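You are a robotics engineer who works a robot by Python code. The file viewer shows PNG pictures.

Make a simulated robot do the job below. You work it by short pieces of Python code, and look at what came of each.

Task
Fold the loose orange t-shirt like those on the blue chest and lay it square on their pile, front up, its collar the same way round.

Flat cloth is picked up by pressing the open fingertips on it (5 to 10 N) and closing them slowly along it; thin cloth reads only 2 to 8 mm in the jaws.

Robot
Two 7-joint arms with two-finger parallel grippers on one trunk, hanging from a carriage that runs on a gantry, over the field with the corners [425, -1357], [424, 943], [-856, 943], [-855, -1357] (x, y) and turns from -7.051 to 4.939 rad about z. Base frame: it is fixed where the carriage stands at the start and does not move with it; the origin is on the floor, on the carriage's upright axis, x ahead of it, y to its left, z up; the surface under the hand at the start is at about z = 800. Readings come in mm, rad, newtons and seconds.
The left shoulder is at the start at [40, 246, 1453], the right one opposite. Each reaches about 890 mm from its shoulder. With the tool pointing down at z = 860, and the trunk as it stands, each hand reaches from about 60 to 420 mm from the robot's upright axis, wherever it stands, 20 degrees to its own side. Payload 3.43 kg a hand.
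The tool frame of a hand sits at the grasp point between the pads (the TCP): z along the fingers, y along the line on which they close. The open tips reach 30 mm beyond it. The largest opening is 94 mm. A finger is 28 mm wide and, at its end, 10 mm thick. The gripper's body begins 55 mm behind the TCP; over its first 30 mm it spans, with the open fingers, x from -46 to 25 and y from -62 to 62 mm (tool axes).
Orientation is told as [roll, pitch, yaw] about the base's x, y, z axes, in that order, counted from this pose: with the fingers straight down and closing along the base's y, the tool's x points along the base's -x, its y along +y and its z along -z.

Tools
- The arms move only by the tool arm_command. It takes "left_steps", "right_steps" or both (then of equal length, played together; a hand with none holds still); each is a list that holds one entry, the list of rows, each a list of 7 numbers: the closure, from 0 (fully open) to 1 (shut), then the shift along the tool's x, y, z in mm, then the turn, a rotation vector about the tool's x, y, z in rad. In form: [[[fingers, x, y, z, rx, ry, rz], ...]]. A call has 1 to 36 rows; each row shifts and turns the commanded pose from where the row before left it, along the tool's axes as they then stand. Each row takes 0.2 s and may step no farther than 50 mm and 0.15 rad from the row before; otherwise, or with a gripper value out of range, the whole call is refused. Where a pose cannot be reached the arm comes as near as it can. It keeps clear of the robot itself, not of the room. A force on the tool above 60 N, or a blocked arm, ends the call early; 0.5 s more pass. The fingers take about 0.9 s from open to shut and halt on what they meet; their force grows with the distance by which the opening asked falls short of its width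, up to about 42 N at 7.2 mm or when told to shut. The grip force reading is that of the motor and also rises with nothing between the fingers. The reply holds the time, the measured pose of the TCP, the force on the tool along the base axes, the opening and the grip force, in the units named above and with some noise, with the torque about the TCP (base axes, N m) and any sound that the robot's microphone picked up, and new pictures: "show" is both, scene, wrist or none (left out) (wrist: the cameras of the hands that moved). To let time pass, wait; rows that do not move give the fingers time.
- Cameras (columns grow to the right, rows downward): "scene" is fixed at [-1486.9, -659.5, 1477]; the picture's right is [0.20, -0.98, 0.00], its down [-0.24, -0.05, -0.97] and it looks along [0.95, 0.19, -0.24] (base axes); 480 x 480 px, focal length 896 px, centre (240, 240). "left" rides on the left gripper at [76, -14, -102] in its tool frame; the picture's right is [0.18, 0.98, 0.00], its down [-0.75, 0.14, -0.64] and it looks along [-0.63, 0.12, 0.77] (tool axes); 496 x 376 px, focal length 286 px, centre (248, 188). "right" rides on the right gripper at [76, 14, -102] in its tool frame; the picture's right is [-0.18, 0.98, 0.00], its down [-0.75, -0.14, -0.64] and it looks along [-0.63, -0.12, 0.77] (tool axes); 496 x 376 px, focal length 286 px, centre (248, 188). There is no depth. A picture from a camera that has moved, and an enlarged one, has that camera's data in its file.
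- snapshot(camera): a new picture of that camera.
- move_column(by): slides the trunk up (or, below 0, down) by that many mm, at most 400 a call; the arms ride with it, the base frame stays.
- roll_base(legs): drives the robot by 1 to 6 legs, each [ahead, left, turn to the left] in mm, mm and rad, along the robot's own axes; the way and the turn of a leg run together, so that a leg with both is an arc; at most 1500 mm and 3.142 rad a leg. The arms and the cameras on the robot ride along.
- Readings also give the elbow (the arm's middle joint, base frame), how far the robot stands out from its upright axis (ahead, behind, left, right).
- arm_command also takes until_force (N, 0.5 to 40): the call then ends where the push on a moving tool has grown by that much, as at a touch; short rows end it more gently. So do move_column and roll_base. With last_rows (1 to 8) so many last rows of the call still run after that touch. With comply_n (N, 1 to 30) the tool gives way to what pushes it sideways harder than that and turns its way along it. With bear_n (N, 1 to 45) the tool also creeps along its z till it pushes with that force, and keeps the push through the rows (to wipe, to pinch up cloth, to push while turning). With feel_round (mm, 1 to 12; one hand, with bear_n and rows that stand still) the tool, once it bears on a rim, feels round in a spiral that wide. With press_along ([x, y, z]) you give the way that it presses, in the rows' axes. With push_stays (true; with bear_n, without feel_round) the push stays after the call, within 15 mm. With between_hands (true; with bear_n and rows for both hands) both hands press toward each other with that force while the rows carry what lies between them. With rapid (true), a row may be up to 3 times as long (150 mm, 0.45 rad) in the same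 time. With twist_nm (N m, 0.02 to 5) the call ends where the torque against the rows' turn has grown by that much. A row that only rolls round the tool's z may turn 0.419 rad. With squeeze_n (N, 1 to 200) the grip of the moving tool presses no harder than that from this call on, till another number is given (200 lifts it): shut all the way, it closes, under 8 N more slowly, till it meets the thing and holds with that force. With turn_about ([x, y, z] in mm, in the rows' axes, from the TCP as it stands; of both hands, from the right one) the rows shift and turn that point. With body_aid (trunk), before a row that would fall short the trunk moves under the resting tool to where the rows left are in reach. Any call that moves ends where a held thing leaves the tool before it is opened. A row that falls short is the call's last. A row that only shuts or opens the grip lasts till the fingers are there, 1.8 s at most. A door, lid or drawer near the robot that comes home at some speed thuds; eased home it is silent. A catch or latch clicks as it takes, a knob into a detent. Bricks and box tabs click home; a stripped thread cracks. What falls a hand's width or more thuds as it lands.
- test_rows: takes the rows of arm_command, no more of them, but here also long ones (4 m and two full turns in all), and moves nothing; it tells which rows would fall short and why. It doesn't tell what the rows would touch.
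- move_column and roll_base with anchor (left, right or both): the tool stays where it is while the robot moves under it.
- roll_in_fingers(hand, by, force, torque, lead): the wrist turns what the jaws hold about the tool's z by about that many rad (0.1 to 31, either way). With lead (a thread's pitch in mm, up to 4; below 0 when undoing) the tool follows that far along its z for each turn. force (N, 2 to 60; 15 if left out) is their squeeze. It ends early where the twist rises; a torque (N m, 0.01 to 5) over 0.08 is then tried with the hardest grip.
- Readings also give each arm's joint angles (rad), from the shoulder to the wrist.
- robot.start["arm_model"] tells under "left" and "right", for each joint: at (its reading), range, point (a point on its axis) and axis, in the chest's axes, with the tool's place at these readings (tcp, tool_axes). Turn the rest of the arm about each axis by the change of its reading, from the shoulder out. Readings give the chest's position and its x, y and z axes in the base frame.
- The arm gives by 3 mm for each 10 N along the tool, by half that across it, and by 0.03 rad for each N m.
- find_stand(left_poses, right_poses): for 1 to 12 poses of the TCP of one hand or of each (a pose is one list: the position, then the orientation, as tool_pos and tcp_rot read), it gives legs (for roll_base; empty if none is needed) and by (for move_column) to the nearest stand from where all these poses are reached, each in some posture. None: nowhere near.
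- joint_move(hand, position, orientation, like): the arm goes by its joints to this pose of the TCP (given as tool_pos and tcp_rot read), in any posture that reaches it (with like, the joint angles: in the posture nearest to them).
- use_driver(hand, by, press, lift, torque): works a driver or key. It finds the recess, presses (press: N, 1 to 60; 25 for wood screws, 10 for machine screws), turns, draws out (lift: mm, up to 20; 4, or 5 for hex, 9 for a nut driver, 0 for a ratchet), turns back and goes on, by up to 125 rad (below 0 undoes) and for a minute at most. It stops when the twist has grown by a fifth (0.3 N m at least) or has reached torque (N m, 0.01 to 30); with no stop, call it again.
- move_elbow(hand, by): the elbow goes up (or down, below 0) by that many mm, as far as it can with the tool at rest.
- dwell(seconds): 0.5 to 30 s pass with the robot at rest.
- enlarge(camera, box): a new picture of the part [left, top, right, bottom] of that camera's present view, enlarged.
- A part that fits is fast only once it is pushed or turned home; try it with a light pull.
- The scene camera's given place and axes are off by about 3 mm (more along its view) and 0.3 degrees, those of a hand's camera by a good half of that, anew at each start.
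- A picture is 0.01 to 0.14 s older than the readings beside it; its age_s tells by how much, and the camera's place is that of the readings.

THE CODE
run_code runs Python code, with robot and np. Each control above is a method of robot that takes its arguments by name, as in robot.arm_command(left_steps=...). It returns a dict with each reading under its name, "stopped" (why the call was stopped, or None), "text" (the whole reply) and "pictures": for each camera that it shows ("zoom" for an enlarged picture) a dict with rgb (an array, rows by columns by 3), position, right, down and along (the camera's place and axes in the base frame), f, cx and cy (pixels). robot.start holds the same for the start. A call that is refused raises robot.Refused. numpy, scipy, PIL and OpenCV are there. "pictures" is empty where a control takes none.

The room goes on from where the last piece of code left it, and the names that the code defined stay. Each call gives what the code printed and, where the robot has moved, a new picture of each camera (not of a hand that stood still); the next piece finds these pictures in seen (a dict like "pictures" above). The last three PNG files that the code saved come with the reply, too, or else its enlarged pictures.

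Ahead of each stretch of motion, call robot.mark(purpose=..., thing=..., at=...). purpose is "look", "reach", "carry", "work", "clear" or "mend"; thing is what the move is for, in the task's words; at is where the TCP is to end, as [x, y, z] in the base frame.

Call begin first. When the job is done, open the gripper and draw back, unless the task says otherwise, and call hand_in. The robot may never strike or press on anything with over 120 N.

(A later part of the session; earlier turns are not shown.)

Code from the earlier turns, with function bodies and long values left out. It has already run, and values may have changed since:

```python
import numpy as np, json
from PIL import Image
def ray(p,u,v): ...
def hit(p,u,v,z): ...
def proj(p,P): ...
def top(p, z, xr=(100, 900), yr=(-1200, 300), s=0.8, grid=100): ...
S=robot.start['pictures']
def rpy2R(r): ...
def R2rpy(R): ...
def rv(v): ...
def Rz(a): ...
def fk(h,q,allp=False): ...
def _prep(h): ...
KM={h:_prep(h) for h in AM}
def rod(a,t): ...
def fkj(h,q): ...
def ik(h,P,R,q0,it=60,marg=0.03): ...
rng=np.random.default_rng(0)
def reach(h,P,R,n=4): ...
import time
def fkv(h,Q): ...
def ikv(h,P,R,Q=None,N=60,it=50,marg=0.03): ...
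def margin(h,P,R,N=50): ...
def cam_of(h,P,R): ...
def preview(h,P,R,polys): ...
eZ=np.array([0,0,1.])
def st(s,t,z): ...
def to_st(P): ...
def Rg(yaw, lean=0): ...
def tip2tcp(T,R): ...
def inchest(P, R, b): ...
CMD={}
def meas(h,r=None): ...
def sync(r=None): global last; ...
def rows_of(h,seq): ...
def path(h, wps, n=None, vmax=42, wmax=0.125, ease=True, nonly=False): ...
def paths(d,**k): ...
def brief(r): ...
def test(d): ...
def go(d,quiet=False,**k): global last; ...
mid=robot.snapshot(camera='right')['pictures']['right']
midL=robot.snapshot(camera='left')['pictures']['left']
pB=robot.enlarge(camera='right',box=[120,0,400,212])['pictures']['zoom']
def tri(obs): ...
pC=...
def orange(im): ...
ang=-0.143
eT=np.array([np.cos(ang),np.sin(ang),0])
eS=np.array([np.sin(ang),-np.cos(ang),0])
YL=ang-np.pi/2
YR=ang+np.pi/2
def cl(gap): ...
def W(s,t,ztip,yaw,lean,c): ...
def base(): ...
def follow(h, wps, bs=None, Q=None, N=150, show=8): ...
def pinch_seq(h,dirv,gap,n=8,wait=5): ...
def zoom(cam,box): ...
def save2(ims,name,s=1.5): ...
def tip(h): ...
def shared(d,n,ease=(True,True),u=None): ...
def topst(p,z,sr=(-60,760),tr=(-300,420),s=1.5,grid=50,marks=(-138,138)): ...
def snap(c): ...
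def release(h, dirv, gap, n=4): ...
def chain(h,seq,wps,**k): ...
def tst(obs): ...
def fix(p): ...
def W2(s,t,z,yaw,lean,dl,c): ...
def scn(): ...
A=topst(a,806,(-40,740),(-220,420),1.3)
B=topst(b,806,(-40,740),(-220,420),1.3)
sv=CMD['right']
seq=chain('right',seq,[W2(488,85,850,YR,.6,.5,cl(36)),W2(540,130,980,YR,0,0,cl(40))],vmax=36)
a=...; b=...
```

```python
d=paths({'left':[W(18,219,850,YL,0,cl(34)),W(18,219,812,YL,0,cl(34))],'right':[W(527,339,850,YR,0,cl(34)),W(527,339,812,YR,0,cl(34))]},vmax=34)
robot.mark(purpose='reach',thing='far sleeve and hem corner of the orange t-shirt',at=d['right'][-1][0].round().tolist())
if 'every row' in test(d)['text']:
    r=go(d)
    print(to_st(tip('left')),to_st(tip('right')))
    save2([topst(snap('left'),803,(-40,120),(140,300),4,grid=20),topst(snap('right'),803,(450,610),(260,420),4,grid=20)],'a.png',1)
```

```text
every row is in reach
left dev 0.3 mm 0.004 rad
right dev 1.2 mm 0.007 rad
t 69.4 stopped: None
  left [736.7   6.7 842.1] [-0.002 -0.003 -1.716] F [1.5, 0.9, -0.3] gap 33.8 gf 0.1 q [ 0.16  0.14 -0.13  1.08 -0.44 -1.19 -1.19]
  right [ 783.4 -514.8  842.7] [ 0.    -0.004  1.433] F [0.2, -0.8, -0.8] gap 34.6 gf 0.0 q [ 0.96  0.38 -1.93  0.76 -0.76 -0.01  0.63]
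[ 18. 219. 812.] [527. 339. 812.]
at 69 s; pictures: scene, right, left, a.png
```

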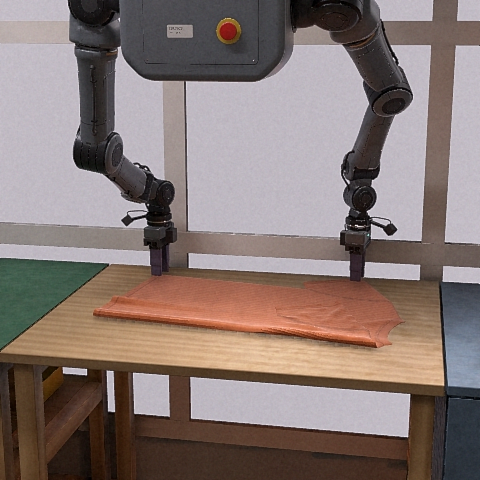

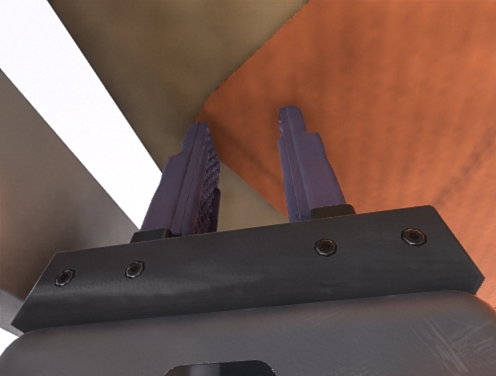

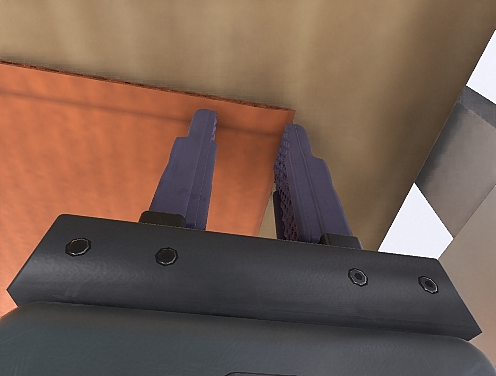

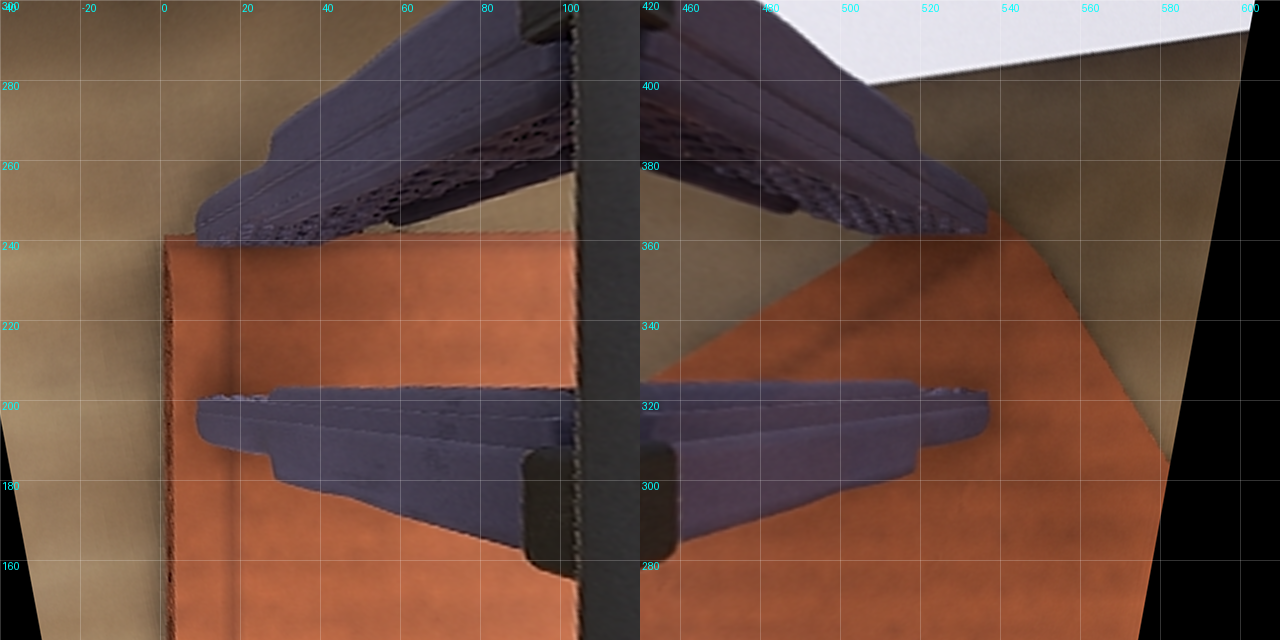

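```python
def down_pinch(h,w,dirv,gap,n=7,wait=4):
    sv=CMD[h];P0=sv[0];seq=[((P0+w[0])/2,w[1],cl(gap)),w];CMD[h]=w[:2];seq+=pinch_seq(h,dirv,gap,n=n,wait=wait);CMD[h]=sv;return seq
r=go({'left':path('left',[W(19,217,806,YL,0,cl(34))],n=2),'right':path('right',[W(528,339,806,YR,0,cl(34))],n=2)},quiet=True)
r=go({'left':pinch_seq('left',-eT,34,n=7,wait=4),'right':pinch_seq('right',-eT,34,n=7,wait=4)},bear_n=7)
print(to_st(tip('left')),to_st(tip('right')))
save2([zoom('left',[170,50,330,170])['rgb'],zoom('right',[170,50,330,170])['rgb']],'a.png')
```

```text
left dev 5.4 mm 0.012 rad
right dev 5.9 mm 0.007 rad
t 73.6 stopped: None
  left [724.5   8.5 832.7] [ 0.011  0.    -1.709] F [2.4, -1.0, 6.3] gap 4.6 gf 41.9 q [ 0.12  0.16 -0.15  1.1  -0.43 -1.15 -1.18]
  right [ 773.2 -513.4  832.5] [-0.007  0.     1.429] F [3.1, -0.7, 6.3] gap 5.3 gf 5.6 q [ 0.93  0.39 -1.92  0.78 -0.74 -0.04  0.63]
[ 18.22592824 207.03753136 802.70181498] [527.85978931 329.49805741 802.500735  ]
at 74 s; pictures: scene, right, left, a.png
```

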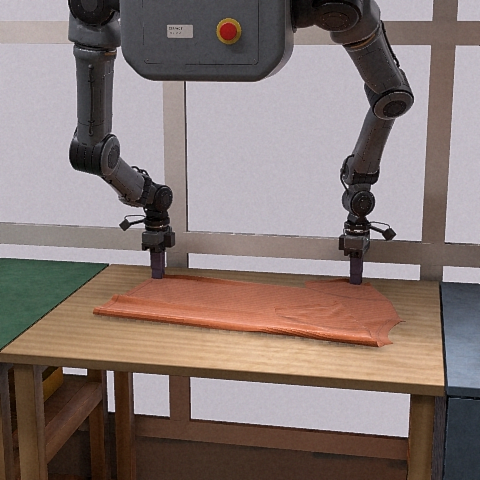

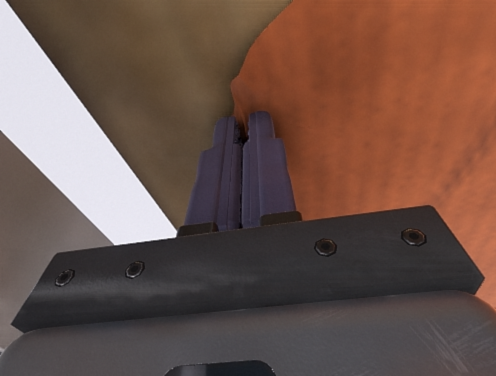

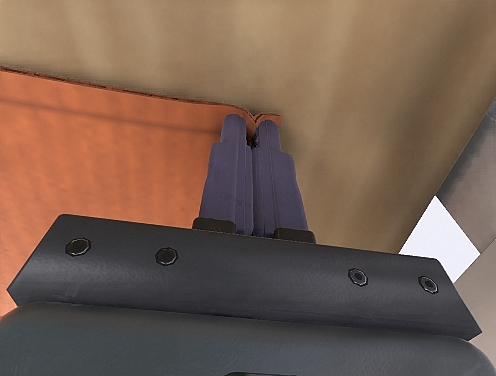

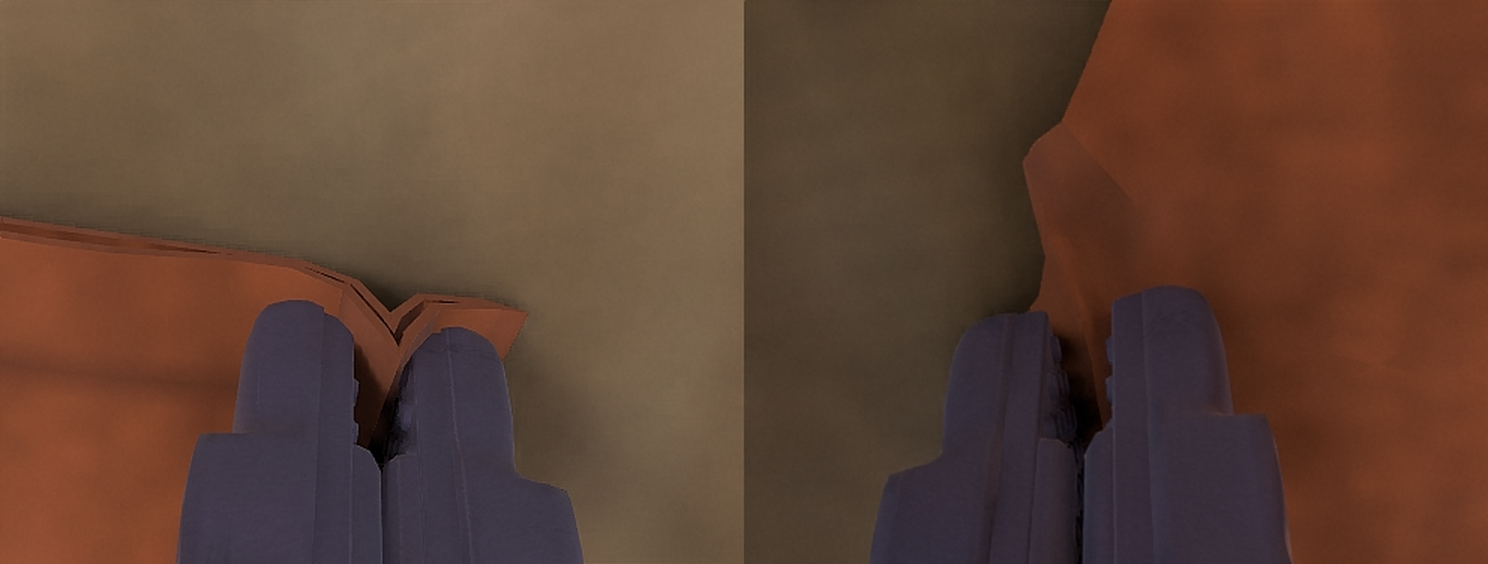

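```python
sL,sR=18.5,528
arc={'left':[W(sL,187,830,YL,-.15,1),W(sL,150,853,YL,-.42,1),W(sL,116,842,YL,-.68,1),W(sL,96,820,YL,-.85,1)],
     'right':[W(sR,262,895,YR,-.15,1),W(sR,148,960,YR,-.42,1),W(sR,40,900,YR,-.68,1),W(sR,-26,824,YR,-.85,1)]}
d=shared(arc,24)
robot.mark(purpose='work',thing='fold the far side of the orange t-shirt in',at=arc['right'][-1][0].round().tolist())
if 'every row' in test(d)['text']:
    r=go(d)
    a,b=scn()
    save2([topst(snap('left'),806,(-40,330),(-160,220),1.8),topst(snap('right'),806,(370,740),(-160,220),1.8)],'a.png',1)
```

```text
every row is in reach
left dev 4.5 mm 0.013 rad
right dev 4.5 mm 0.009 rad
t 79.2 stopped: None
  left [589.   27.4 837.1] [ 0.838 -0.002 -1.719] F [1.3, -3.4, -4.2] gap 4.2 gf 42.0 q [-0.53  0.33 -0.27  1.47  0.09 -0.05 -1.31]
  right [ 394.9 -458.8  842.8] [-0.841  0.     1.428] F [-0.7, -2.7, 0.9] gap 3.0 gf 42.4 q [-0.22  0.52 -1.69  1.29  1.38 -0.46 -0.62]
at 80 s; pictures: scene, right, left, b.png, a.png
```

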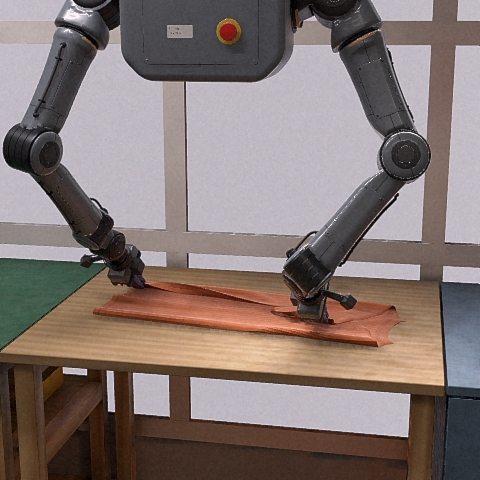

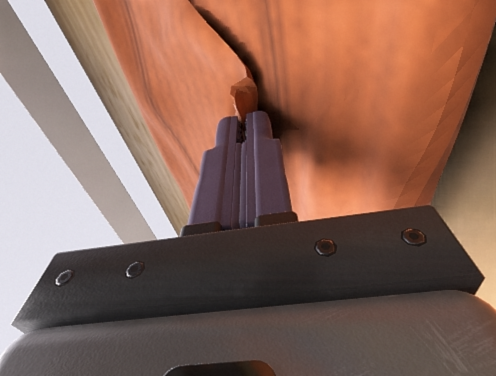

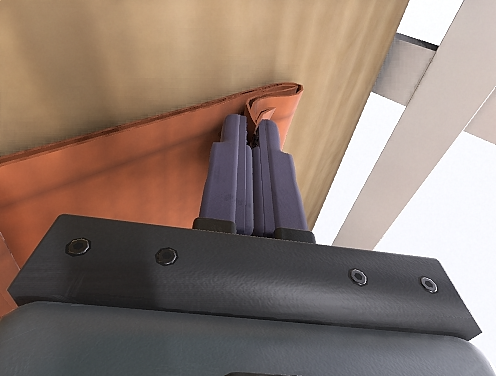

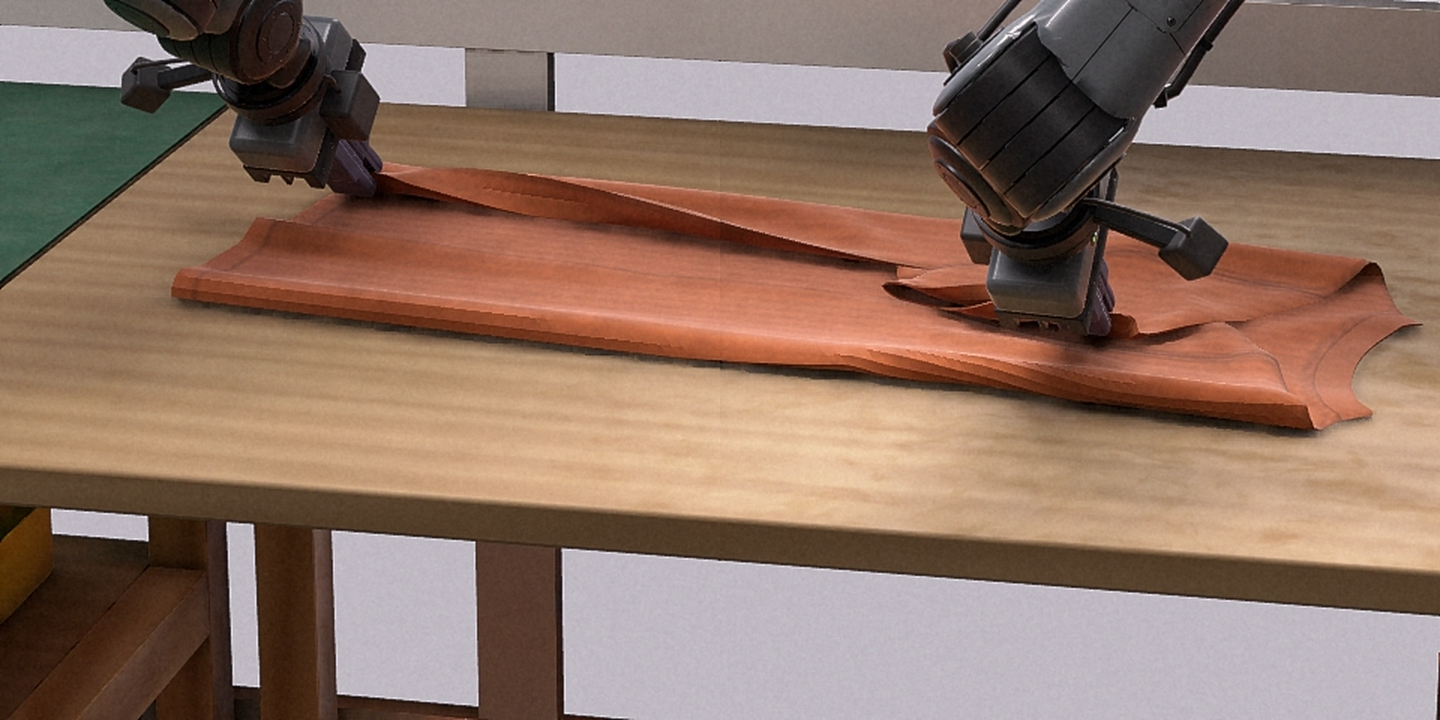

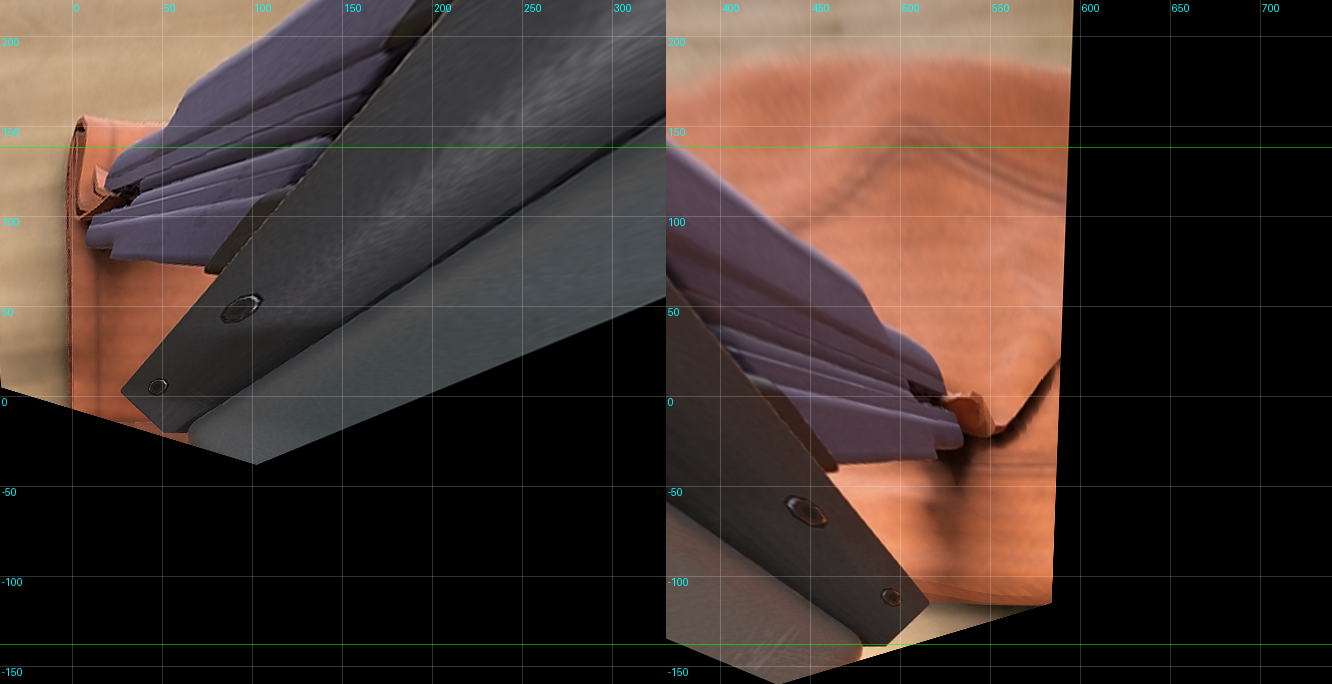

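```python
d={'left':chain('left',release('left',eT,30),[W(19,70,836,YL,-.55,cl(32)),W(19,60,980,YL,0,cl(46))],n=12),
   'right':chain('right',release('right',eT,30),[W(528,-52,846,YR,-.6,cl(32)),W(528,-10,1020,YR,0,cl(46))],n=12)}
robot.mark(purpose='clear',thing='far side of the orange t-shirt',at=d['right'][-1][0].round().tolist())
if 'every row' in test(d)['text']:
    r=go(d)
    a,b=scn()
    vL=snap('left');vR=snap('right')
    save2([topst(vL,808,(-40,330),(-180,220),1.8),topst(vR,808,(250,740),(-180,220),1.8)],'a.png',1)
```

```text
every row is in reach
left dev 1.2 mm 0.003 rad
right dev 0.9 mm 0.005 rad
t 92.5 stopped: None
  left [ 578.1   29.1 1009.6] [ 0.002  0.002 -1.712] F [0.4, -0.4, 1.3] gap 46.4 gf 0.0 q [-0.43 -0.13  0.19  2.12 -0.32 -1.67 -1.62]
  right [ 436.6 -464.9 1050.4] [-0.005  0.002  1.428] F [-0.6, -0.4, -0.5] gap 44.8 gf 0.1 q [ 0.88  0.98 -1.88  2.45 -1.23 -0.93  1.51]
at 93 s; pictures: scene, right, left, b.png, a.png
```

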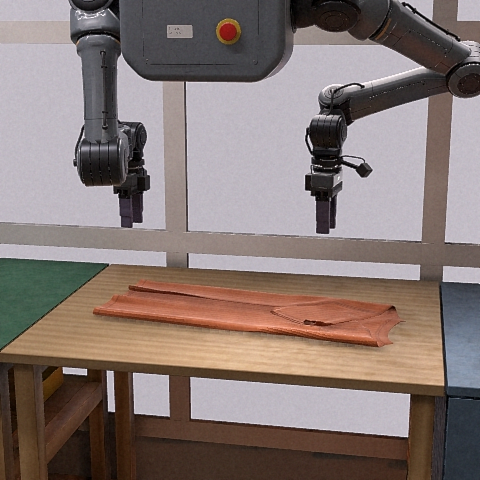

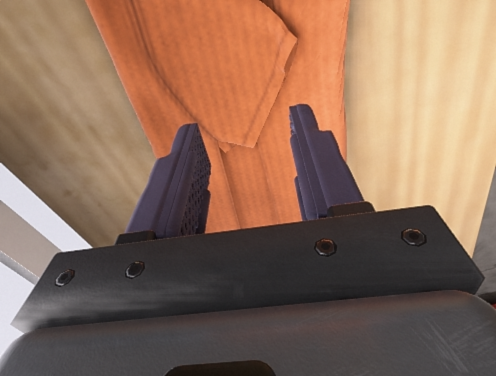

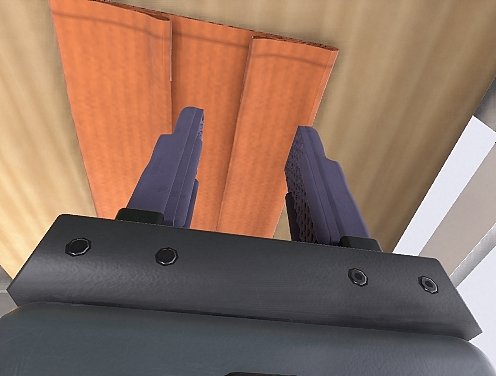

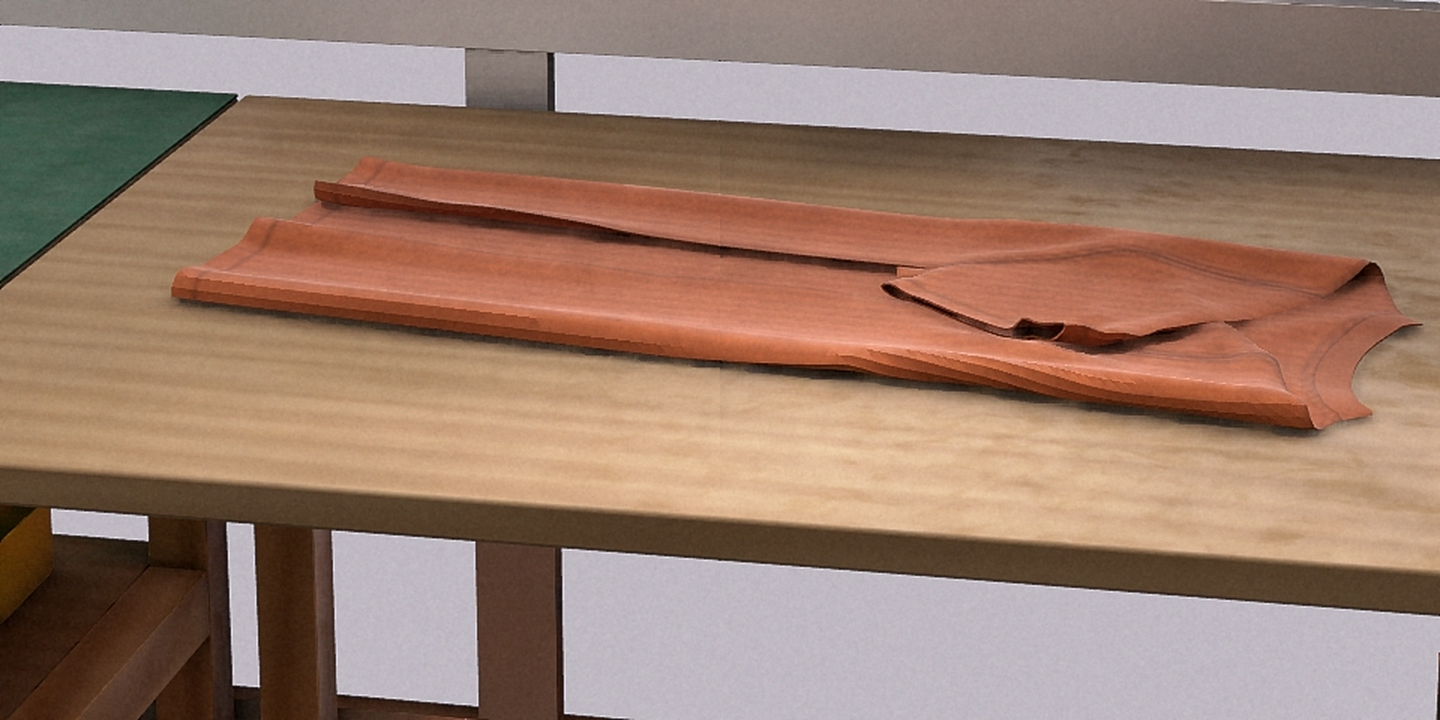

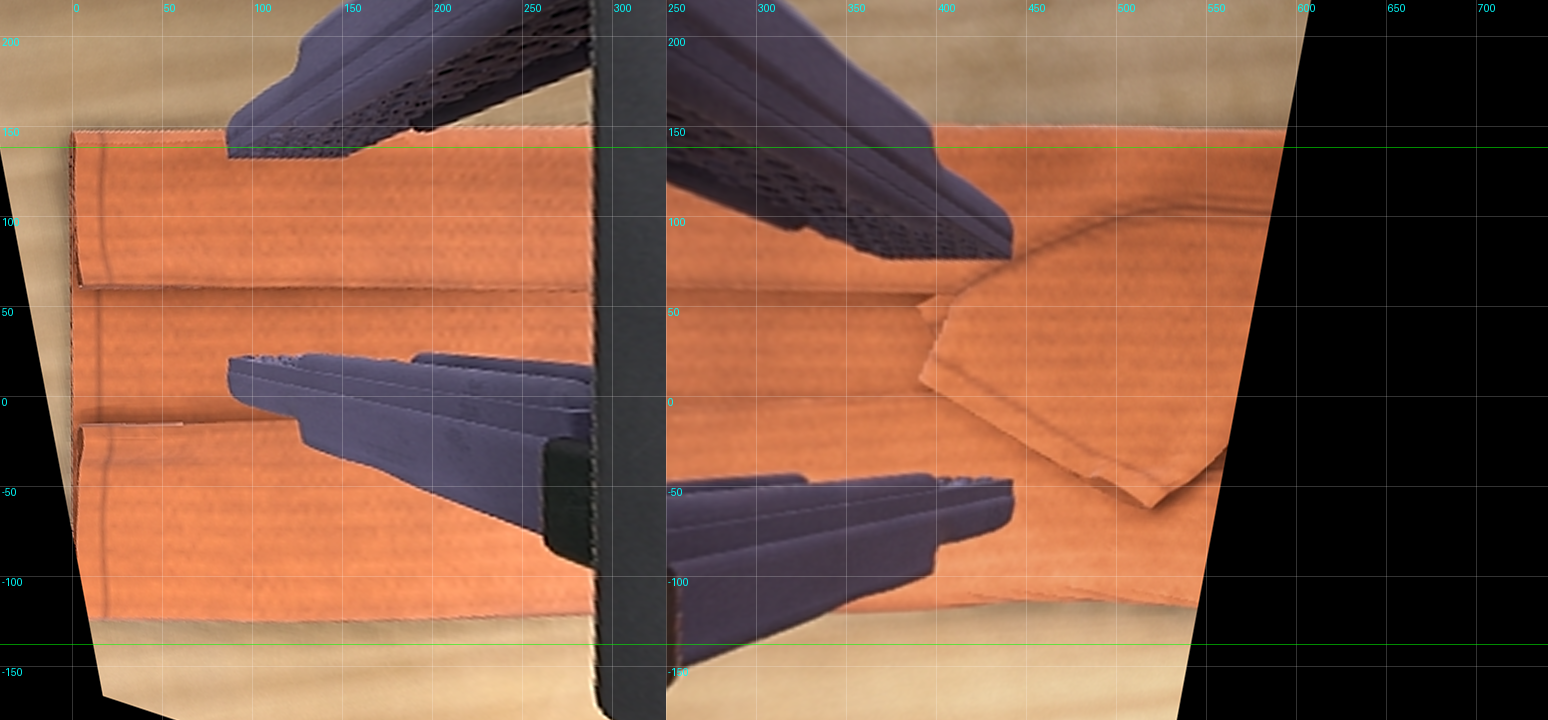

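```python
sc=fix(S['scene'])
def xz(p,u,v):
    o,d=ray(p,u,v);return o[[0,2]],d[[0,2]]
def cross2(a,b):
    t=np.linalg.solve(np.array([a[1],-b[1]]).T,b[0]-a[0]);return (a[0]+t[0]*a[1]).round(0)
w=zoom('scene',[180,200,300,300]);
save2([w['rgb'],midL['rgb'],mid['rgb']],'a.png',1)
print(seen.keys())
save2([pB['rgb']*0+0][:0]+[vL['rgb'],vR['rgb']],'b.png',1.5)
```

```text
dict_keys(['scene', 'right', 'left'])
at 93 s; pictures: a.png, b.png
```

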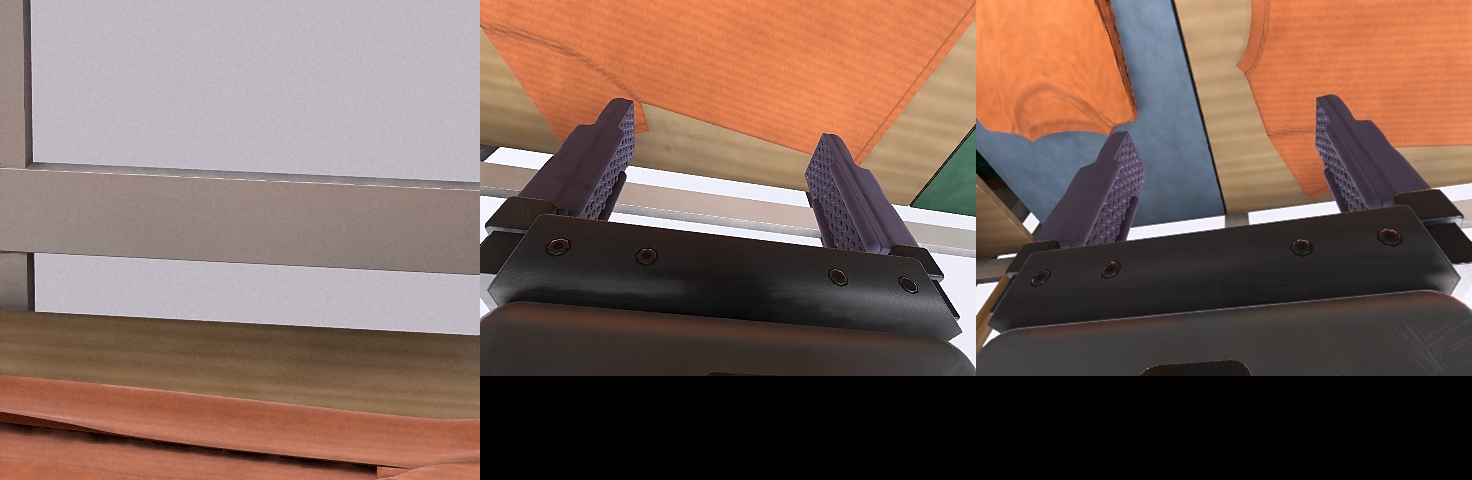

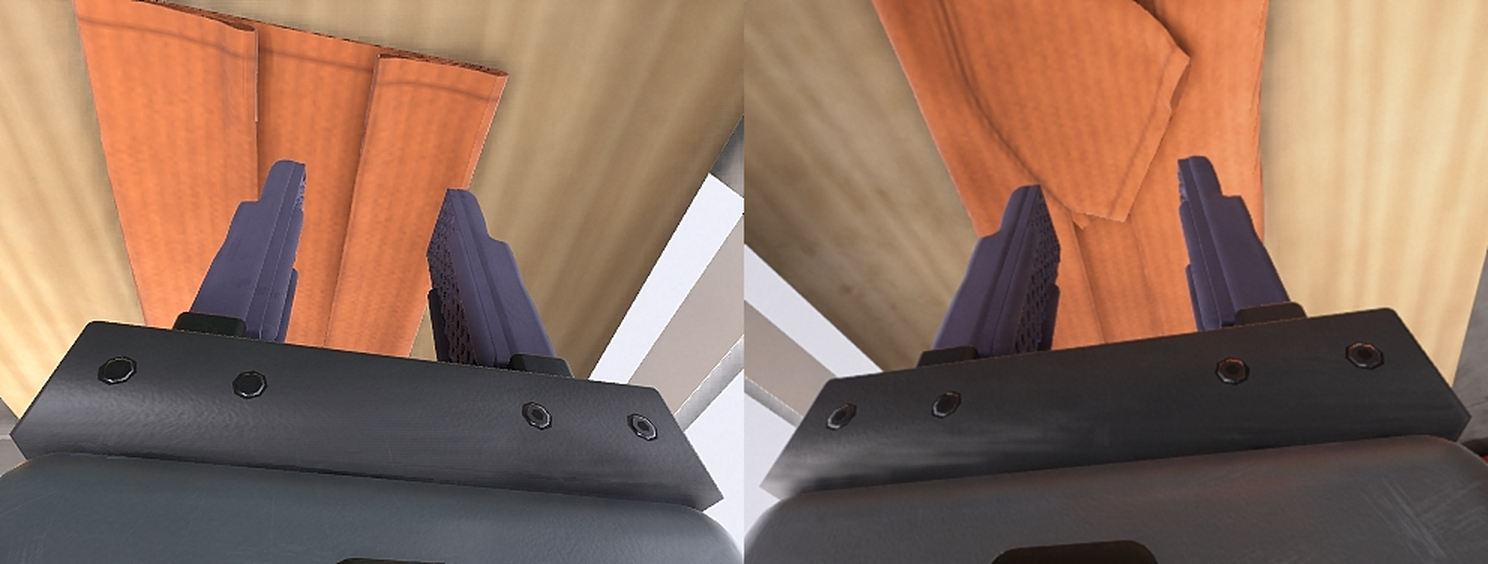

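```python
print('rail top front',cross2(xz(fix(w),240,178),xz(midL,240,213)),'rail bottom',cross2(xz(fix(w),240,262),xz(midL,240,192)))
HB=ang+np.pi/2   # heading facing the hem
def Rs(yaw,lean):
    # body leaned toward +s by lean
    return rv(eT*lean)@rpy2R([0,0,yaw])
print(Rs(0,0.5)[:,2]@eS)
def V(s,t,z,yaw,lean,c):
    R=Rs(yaw,lean);return (tip2tcp(st(s,t,z),R),R,c)
# closing along s means yaw=ang or ang+pi
for b1,b2 in [((400,-400,HB,1513),(350,-800,HB,1513)),((330,-400,HB,1513),(330,-800,HB,1513))]:
  for h,t in (('left',-90),('right',113)):
    for yaw in (ang,ang+np.pi):
        ws=[V(30,t,880,yaw,0,0),V(30,t,805,yaw,0,0),V(330,t,1080,yaw,.4,0),V(330,t,1080,yaw,.4,0),V(610,t,825,yaw,.8,0),V(655,t,808,yaw,.2,0),V(450,t,1050,yaw,0,0),V(350,t,1200,yaw,0,0)]
        bs=[b1]*3+[b2]*5
        print(b1[0],h,round(yaw,2),np.round([margin(h,*inchest(w_[0],w_[1],b),N=40) for w_,b in zip(ws,bs)],2))
```

```text
rail top front [838. 904.] rail bottom [842. 844.]
-0.479425538604203
400 left -0.14 [0.44 0.39 0.13 0.44 0.54 0.81 0.39 0.34]
400 left 3.0 [0.46 0.36 0.12 0.48 0.49 0.66 0.43 0.28]
400 right -0.14 [ 0.56  0.55 -1.    0.46  0.65  0.71  0.41  0.1 ]
400 right 3.0 [ 0.58  0.61 -1.    0.51  0.7   0.84  0.28  0.35]
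330 left -0.14 [0.31 0.13 0.09 0.48 0.48 0.75 0.38 0.34]
330 left 3.0 [0.27 0.13 0.08 0.47 0.5  0.61 0.12 0.27]
330 right -0.14 [ 0.54  0.61 -1.    0.54  0.69  0.6   0.33  0.31]
330 right 3.0 [ 0.56  0.61 -1.    0.54  0.71  0.83  0.18  0.28]
at 93 s; pictures: none, as the robot has not moved
```

```python
import os,glob
print(sorted(glob.glob('*'))[:60])
def fullp(p): 
    p=dict(p);p['f']=285.5;p['cx']=248;p['cy']=188;return p
fB,fC=fullp(pB),fullp(pC)
for nm,p,pts in (('B',fB,[(75,0),(135,137),(0,120),(45,225)]),('C',fC,[(101,28),(133,165),(0,28),(0,0),(114,10)]),('mid',mid,[(0,175),(40,245)])):
    for u,v in pts:
        o,d=ray(p,u,v);print(nm,(u,v),o.round(0),(d/np.linalg.norm(d)).round(3),hit(p,u,v,800).round(0))
Image.fromarray(mid['rgb'][120:376,0:200]).resize((800,1024),Image.LANCZOS).save('a.png')
q=zoom('left',[0,200,120,376]);q2=zoom('left',[400,60,496,376]);save2([q['rgb'],q2['rgb']],'b.png')
```

```text
['a.png', 'b.png', 'c.png', 'now.json', 'pics', 'printed.txt']
B (75, 0) [ 286. -701. 1300.] [-0.065 -0.743 -0.666] [  238. -1259.   800.]
B (135, 137) [ 286. -701. 1300.] [ 0.312 -0.697 -0.645] [  528. -1241.   800.]
B (0, 120) [ 286. -701. 1300.] [ 0.166 -0.892 -0.42 ] [  484. -1765.   800.]
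B (45, 225) [ 286. -701. 1300.] [ 0.446 -0.829 -0.339] [  945. -1924.   800.]
C (101, 28) [ 254. -700. 1310.] [-0.114 -0.724 -0.68 ] [  169. -1243.   800.]
C (133, 165) [ 254. -700. 1310.] [ 0.28  -0.704 -0.653] [  473. -1250.   800.]
C (0, 28) [ 254. -700. 1310.] [-0.118 -0.858 -0.499] [  134. -1578.   800.]
C (0, 0) [ 254. -700. 1310.] [-0.175 -0.841 -0.512] [   80. -1539.   800.]
C (114, 10) [ 254. -700. 1310.] [-0.156 -0.689 -0.708] [  142. -1197.   800.]
mid (0, 175) [ 346. -644. 1302.] [ 0.332 -0.727 -0.602] [  623. -1250.   800.]
mid (40, 245) [ 346. -644. 1302.] [ 0.519 -0.686 -0.511] [  856. -1318.   800.]
at 93 s; pictures: a.png, b.png
```

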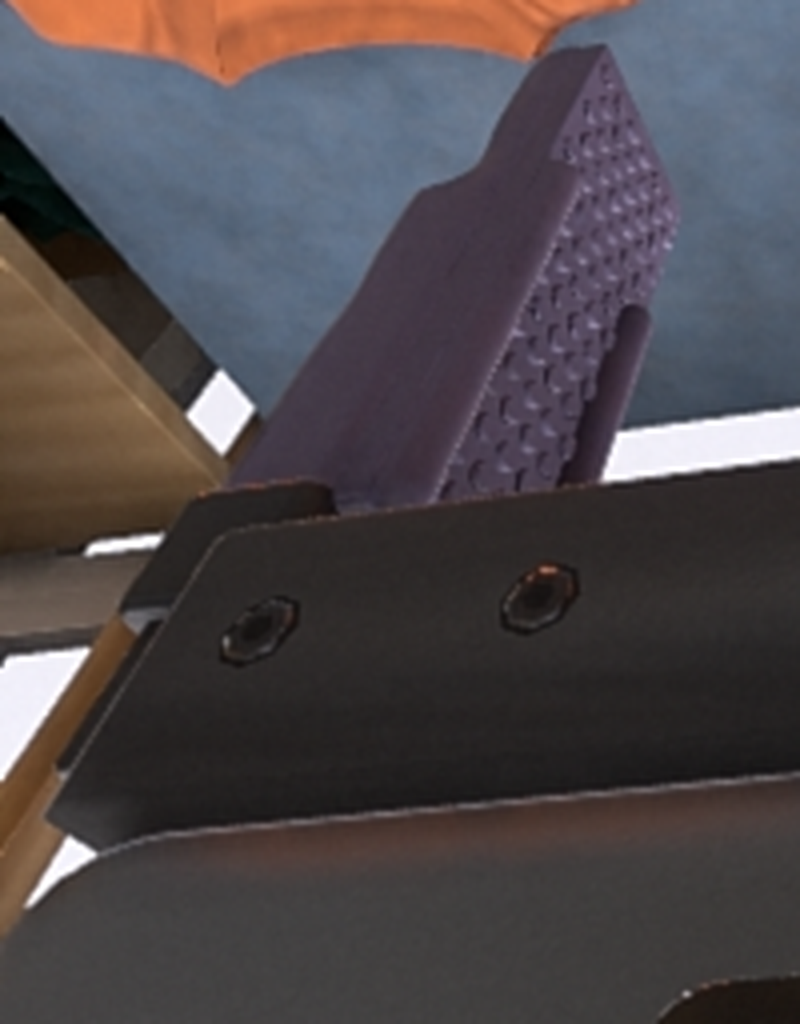

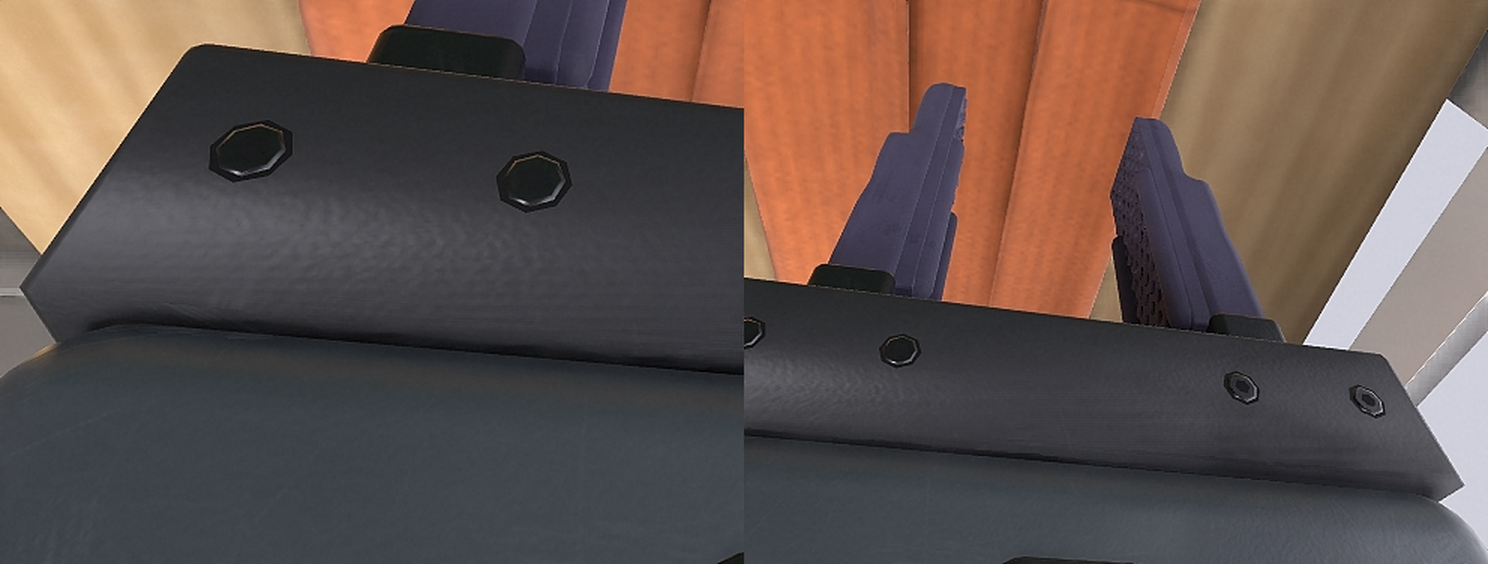

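```python
fs=sorted(f for f in glob.glob('pics/*') if 'right' in f);print(fs[:12])
```

```text
['pics/000_right.json', 'pics/000_right.png', 'pics/001_right.json', 'pics/001_right.png', 'pics/014_right.json', 'pics/014_right.png', 'pics/017_right.json', 'pics/017_right.png', 'pics/022_right.json', 'pics/022_right.png', 'pics/026_right.json', 'pics/026_right.png']
at 93 s; pictures: none, as the robot has not moved
```

```python
ims=[np.array(Image.open('pics/%s_right.png'%k).convert('RGB'))[:,0:170] for k in ('014','017','022')]
a=(255*(np.hstack(ims)/255.)**0.75).astype('u1')
Image.fromarray(a).resize((1530,1128),Image.LANCZOS).save('a.png')
```

```text
at 93 s; pictures: a.png
```

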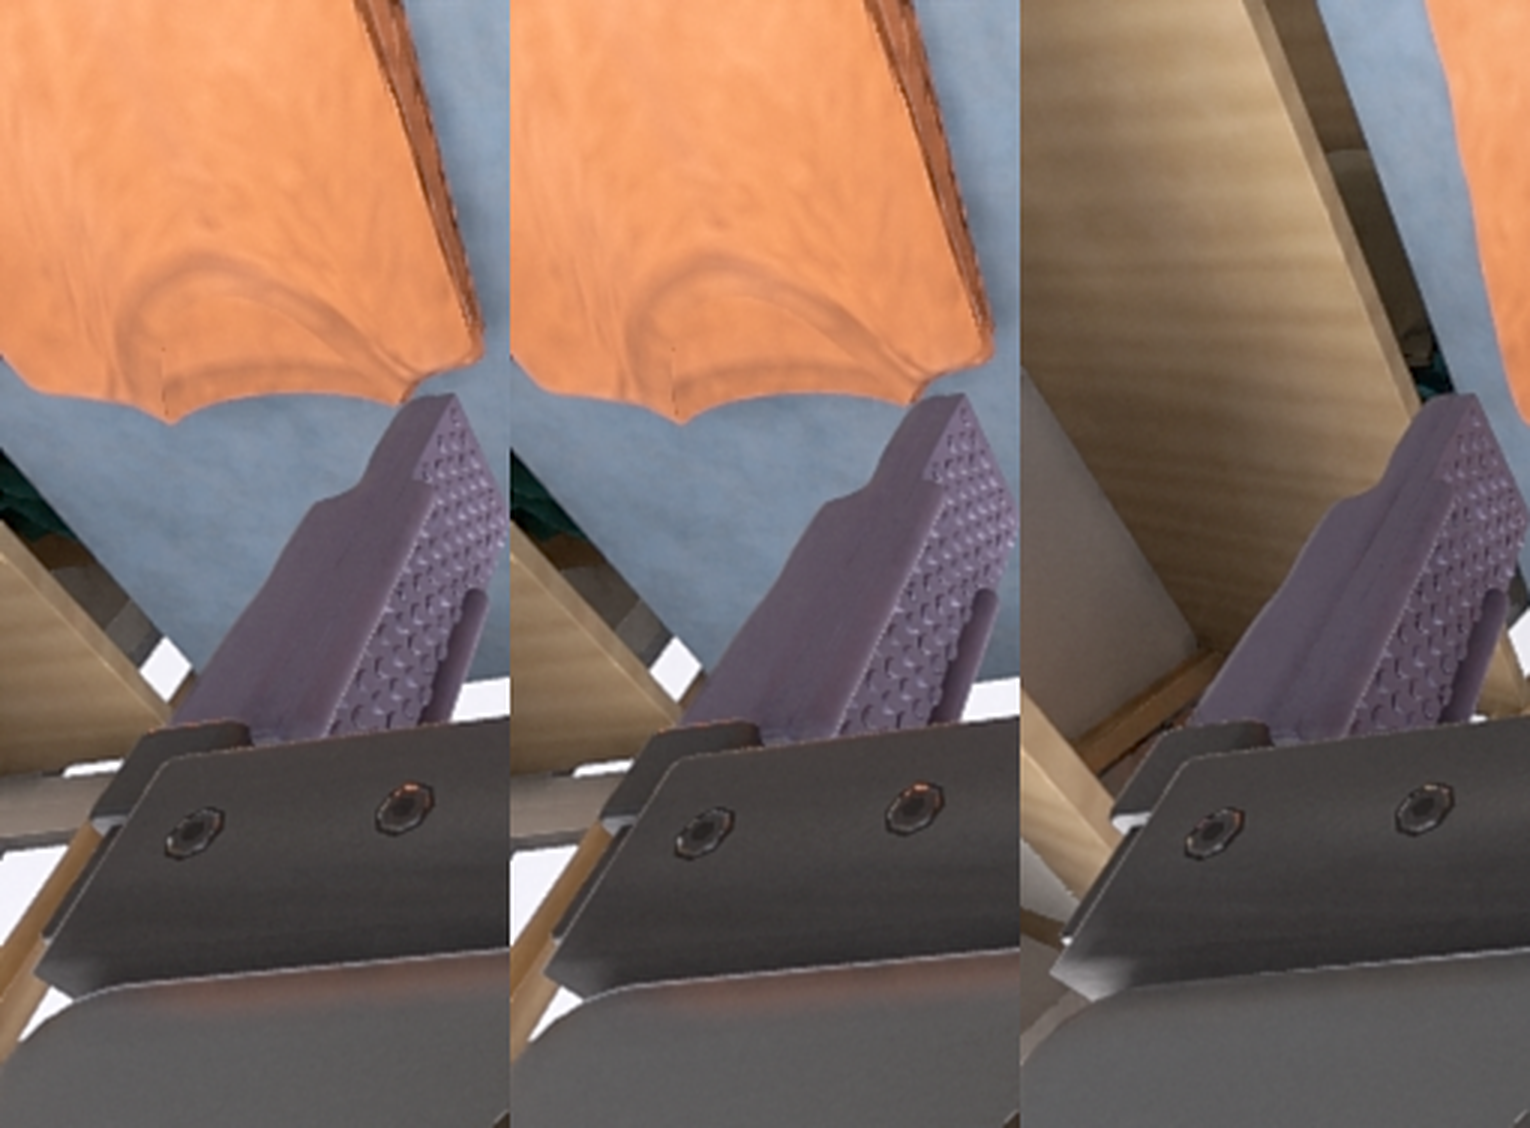

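```python
def ikb(h,P,R,K=14,it=35,marg=0.03):
    lo,hi=KM[h][5].T;lo=lo+marg;hi=hi-marg;M=len(P)
    P=np.repeat(P,K,0);R=np.repeat(R,K,0);Q=rng.uniform(lo,hi,(M*K,7));Q[:,1]=rng.uniform(0,1.6,M*K);Q[:,0]=rng.uniform(-.9,1.3,M*K);Q[:,3]=rng.uniform(.6,2.2,M*K)
    act=np.arange(M*K);ok=np.zeros(M*K,bool);PS=np.zeros((M*K,7,3))
    for k in range(it):
        q=Q[act];p,r,J,ps=fkv(h,q);E=R[act]@r.transpose(0,2,1)
        v=np.stack([E[:,2,1]-E[:,1,2],E[:,0,2]-E[:,2,0],E[:,1,0]-E[:,0,1]],1)/2;sn=np.linalg.norm(v,axis=1);an=np.arctan2(sn,(np.trace(E,axis1=1,axis2=2)-1)/2)
        e=np.c_[(P[act]-p)/300,v*(an/np.maximum(sn,1e-9))[:,None]]
        dn=np.linalg.norm(e,axis=1)<6e-3;ok[act[dn]]=True;PS[act]=ps
        free=np.ones_like(q)
        for _ in range(2):
            Jf=J*free[:,None,:];dq=np.einsum('nji,nj->ni',Jf,np.linalg.solve(Jf@Jf.transpose(0,2,1)+1e-3*np.eye(6),e[...,None])[...,0])
            free[((q<=lo+1e-6)&(dq<0))|((q>=hi-1e-6)&(dq>0))]=0
        dq*=np.minimum(1,0.5/np.maximum(1e-9,np.abs(dq).max(1)))[:,None];Q[act[~dn]]=np.clip(q+dq,lo,hi)[~dn];act=act[~dn]
    lo,hi=KM[h][5].T;m=np.minimum(Q-lo,hi-Q).min(1)
    pts=np.stack([PS[:,3],(PS[:,3]+PS[:,4])/2,PS[:,4],PS[:,5]],1)
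    dbox=np.linalg.norm(np.maximum(0,np.maximum(np.array([-90,-160,-160])-pts,pts-np.array([120,160,900]))),axis=2).min(1)
    ok&=dbox>60
    return np.where(ok,m,-1).reshape(M,K),pts.reshape(M,K,4,3),Q.reshape(M,K,7)
def room(Pw):
    dw=845-Pw[...,0];dr=np.hypot(np.maximum(0,125-Pw[...,0]),np.maximum(0,Pw[...,1]+1210))
    return np.minimum(dw,dr)-60
def evalst(stands,poses):
    stands=np.array(stands,float);alive=np.arange(len(stands));best=np.full(len(stands),9.);clr=np.full(len(stands),999.)
    for h,w in poses:
        b=stands[alive];M=np.array([Rz(-a) for a in b[:,2]]);o=b[:,[0,1,3]]
        P=np.einsum('nij,nj->ni',M,w[0]-o);R=M@w[1]
        m,pts,Q=ikb(h,P,R);Pw=np.einsum('nji,nkpj->nkpi',M,pts)+o[:,None,None]
        c=np.where(m>0,room(Pw).min(2),999).min(1)
        best[alive]=np.minimum(best[alive],m.max(1));clr[alive]=np.minimum(clr[alive],c);alive=alive[best[alive]>0.05]
        if len(alive)==0:break
    return best,clr
def report(stands,poses,n=12,cmin=0):
    m,c=evalst(stands,poses);o=np.argsort(-(m+np.minimum(c-cmin,0)/100))
    for i in o[:n]: print(np.round(stands[i],2),'margin %.2f clear %.0f'%(m[i],c[i]))
    return m,c
# pile frame
PA=-0.100;pU=np.array([np.cos(PA),np.sin(PA),0]);pV=np.array([-np.sin(PA),np.cos(PA),0]);PO=np.array([208.,-947,0])  # PO: middle of the folded end
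def U(u,v,z,lean,c,flip=False):
    R=rv(pV*lean)@rpy2R([0,0,PA+(np.pi/2 if flip else -np.pi/2)]);return (tip2tcp(PO+u*pU+v*pV+z*eZ,R),R,c)
print(U(0,0,0,.5,0)[1][:,2])
t0=time.time()
G3=[(h,U(u,v,z,l,1)) for (u,z,l) in ((280,855,.6),(0,1140,0.1),(140,990,.35)) for h,v in (('right',-103),('left',103))]
stands=[(x,y,hd,z) for x in (0,80,160,240,320,400) for y in (-900,-820,-740,-660,-580) for hd in (-0.3,-.6,-.9,-1.2,-1.5) for z in (1470,1545)]
report(stands,G3);print(time.time()-t0)
```

```text
[-0.47703041  0.04786269 -0.87758256]
[ 2.40e+02 -7.40e+02 -3.00e-01  1.47e+03] margin 0.04 clear 41
[ 2.40e+02 -8.20e+02 -9.00e-01  1.47e+03] margin 0.03 clear 50
[ 4.00e+02 -9.00e+02 -1.20e+00  1.47e+03] margin 0.03 clear 60
[ 3.20e+02 -9.00e+02 -3.00e-01  1.47e+03] margin 0.03 clear 21
[ 2.40e+02 -5.80e+02 -6.00e-01  1.47e+03] margin 0.03 clear 60
[ 4.00e+02 -5.80e+02 -6.00e-01  1.47e+03] margin 0.03 clear 59
[ 2.40e+02 -7.40e+02 -9.00e-01  1.47e+03] margin 0.03 clear 60
[ 4.000e+02 -9.000e+02 -1.500e+00  1.545e+03] margin 0.03 clear 60
[ 4.000e+02 -6.600e+02 -9.000e-01  1.545e+03] margin 0.03 clear 18
[ 4.00e+02 -6.60e+02 -1.20e+00  1.47e+03] margin 0.03 clear 8
[ 4.00e+02 -6.60e+02 -3.00e-01  1.47e+03] margin 0.03 clear -31
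[ 2.400e+02 -8.200e+02 -1.500e+00  1.545e+03] margin -1.00 clear 999
0.7203783988952637
at 93 s; pictures: none, as the robot has not moved
```

```python
np.set_printoptions(suppress=True,linewidth=160)
stands=[(x,y,hd,z) for x in (-160,-80,0,80,160,240,320,400) for y in (-980,-900,-820,-740,-660,-580) for hd in (0,-0.3,-.6,-.9,-1.2,-1.5) for z in (1350,1450,1545)]
stands=np.array(stands,float);RES={}
for nm,(u,z,l) in {'end.7':(280,855,.7),'end.4':(280,855,.4),'mid':(140,990,.3),'start':(0,1140,0)}.items():
    print(nm);RES[nm]=report(stands,[(h,U(u,v,z,l,1)) for h,v in (('right',-103),('left',103))],n=10,cmin=30)
```

```text
end.7
[ 400.  -660.    -0.9 1545. ] margin 0.33 clear 18
[ 240.  -660.    -0.6 1450. ] margin 0.16 clear 58
[ 320.  -660.    -0.6 1545. ] margin 0.14 clear 41
[ 400.  -740.    -0.6 1545. ] margin 0.19 clear 20
[ 160.  -740.    -0.3 1350. ] margin 0.08 clear 43
[ 160.  -660.    -0.6 1350. ] margin 0.08 clear 31
[ 320.  -740.    -0.6 1545. ] margin 0.30 clear 8
[ 400.  -580.    -0.6 1350. ] margin 0.10 clear 28
[ 320.  -740.    -0.9 1450. ] margin 0.07 clear 32
[ 320.  -660.    -0.6 1450. ] margin 0.06 clear 48
end.4
[ 320.  -660.    -0.9 1545. ] margin 0.35 clear 36
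[ 400.  -660.    -0.9 1545. ] margin 0.44 clear 20
[ 320.  -660.    -0.6 1545. ] margin 0.32 clear 60
[ 400.  -580.    -0.9 1545. ] margin 0.31 clear 34
[ 240.  -660.    -0.6 1545. ] margin 0.30 clear 30
[ 320.  -580.    -0.9 1450. ] margin 0.30 clear 57
[ 240.  -740.    -0.6 1545. ] margin 0.41 clear 11
[  80.  -660.    -0.6 1350. ] margin 0.22 clear 38
[ 240.  -660.    -0.9 1450. ] margin 0.23 clear 27
[ 240.  -580.    -0.6 1450. ] margin 0.19 clear 43
mid
[   0.  -580.    -0.6 1545. ] margin 0.32 clear 48
[ 160.  -580.    -0.6 1450. ] margin 0.28 clear 29
[ 400.  -580.    -1.5 1545. ] margin 0.25 clear 54
[ 320.  -580.    -1.5 1545. ] margin 0.25 clear 61
[   0.  -660.    -0.6 1545. ] margin 0.24 clear 44
[ 240.  -660.    -1.2 1450. ] margin 0.24 clear 59
[ 240.  -580.    -1.2 1545. ] margin 0.23 clear 52
[  80.  -580.    -0.9 1545. ] margin 0.23 clear 59
[ 400.  -660.    -0.6 1545. ] margin 0.22 clear 67
[ -80.  -740.    -0.3 1545. ] margin 0.22 clear 44
start
[ -80.  -580.    -0.9 1350. ] margin 0.29 clear 100
[-160.  -660.    -0.3 1545. ] margin 0.28 clear 35
[-160.  -740.    -0.6 1450. ] margin 0.26 clear 32
[ -80.  -580.    -0.9 1450. ] margin 0.26 clear 101
[-160.  -740.    -0.6 1350. ] margin 0.25 clear 93
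[  80.  -580.    -0.9 1545. ] margin 0.24 clear 83
[-160.  -660.    -0.9 1450. ] margin 0.23 clear 101
[ -80.  -580.    -0.6 1545. ] margin 0.23 clear 73
[   0.  -660.    -0.6 1350. ] margin 0.21 clear 59
[-160.  -580.    -0.6 1545. ] margin 0.19 clear 89
at 93 s; pictures: none, as the robot has not moved
```

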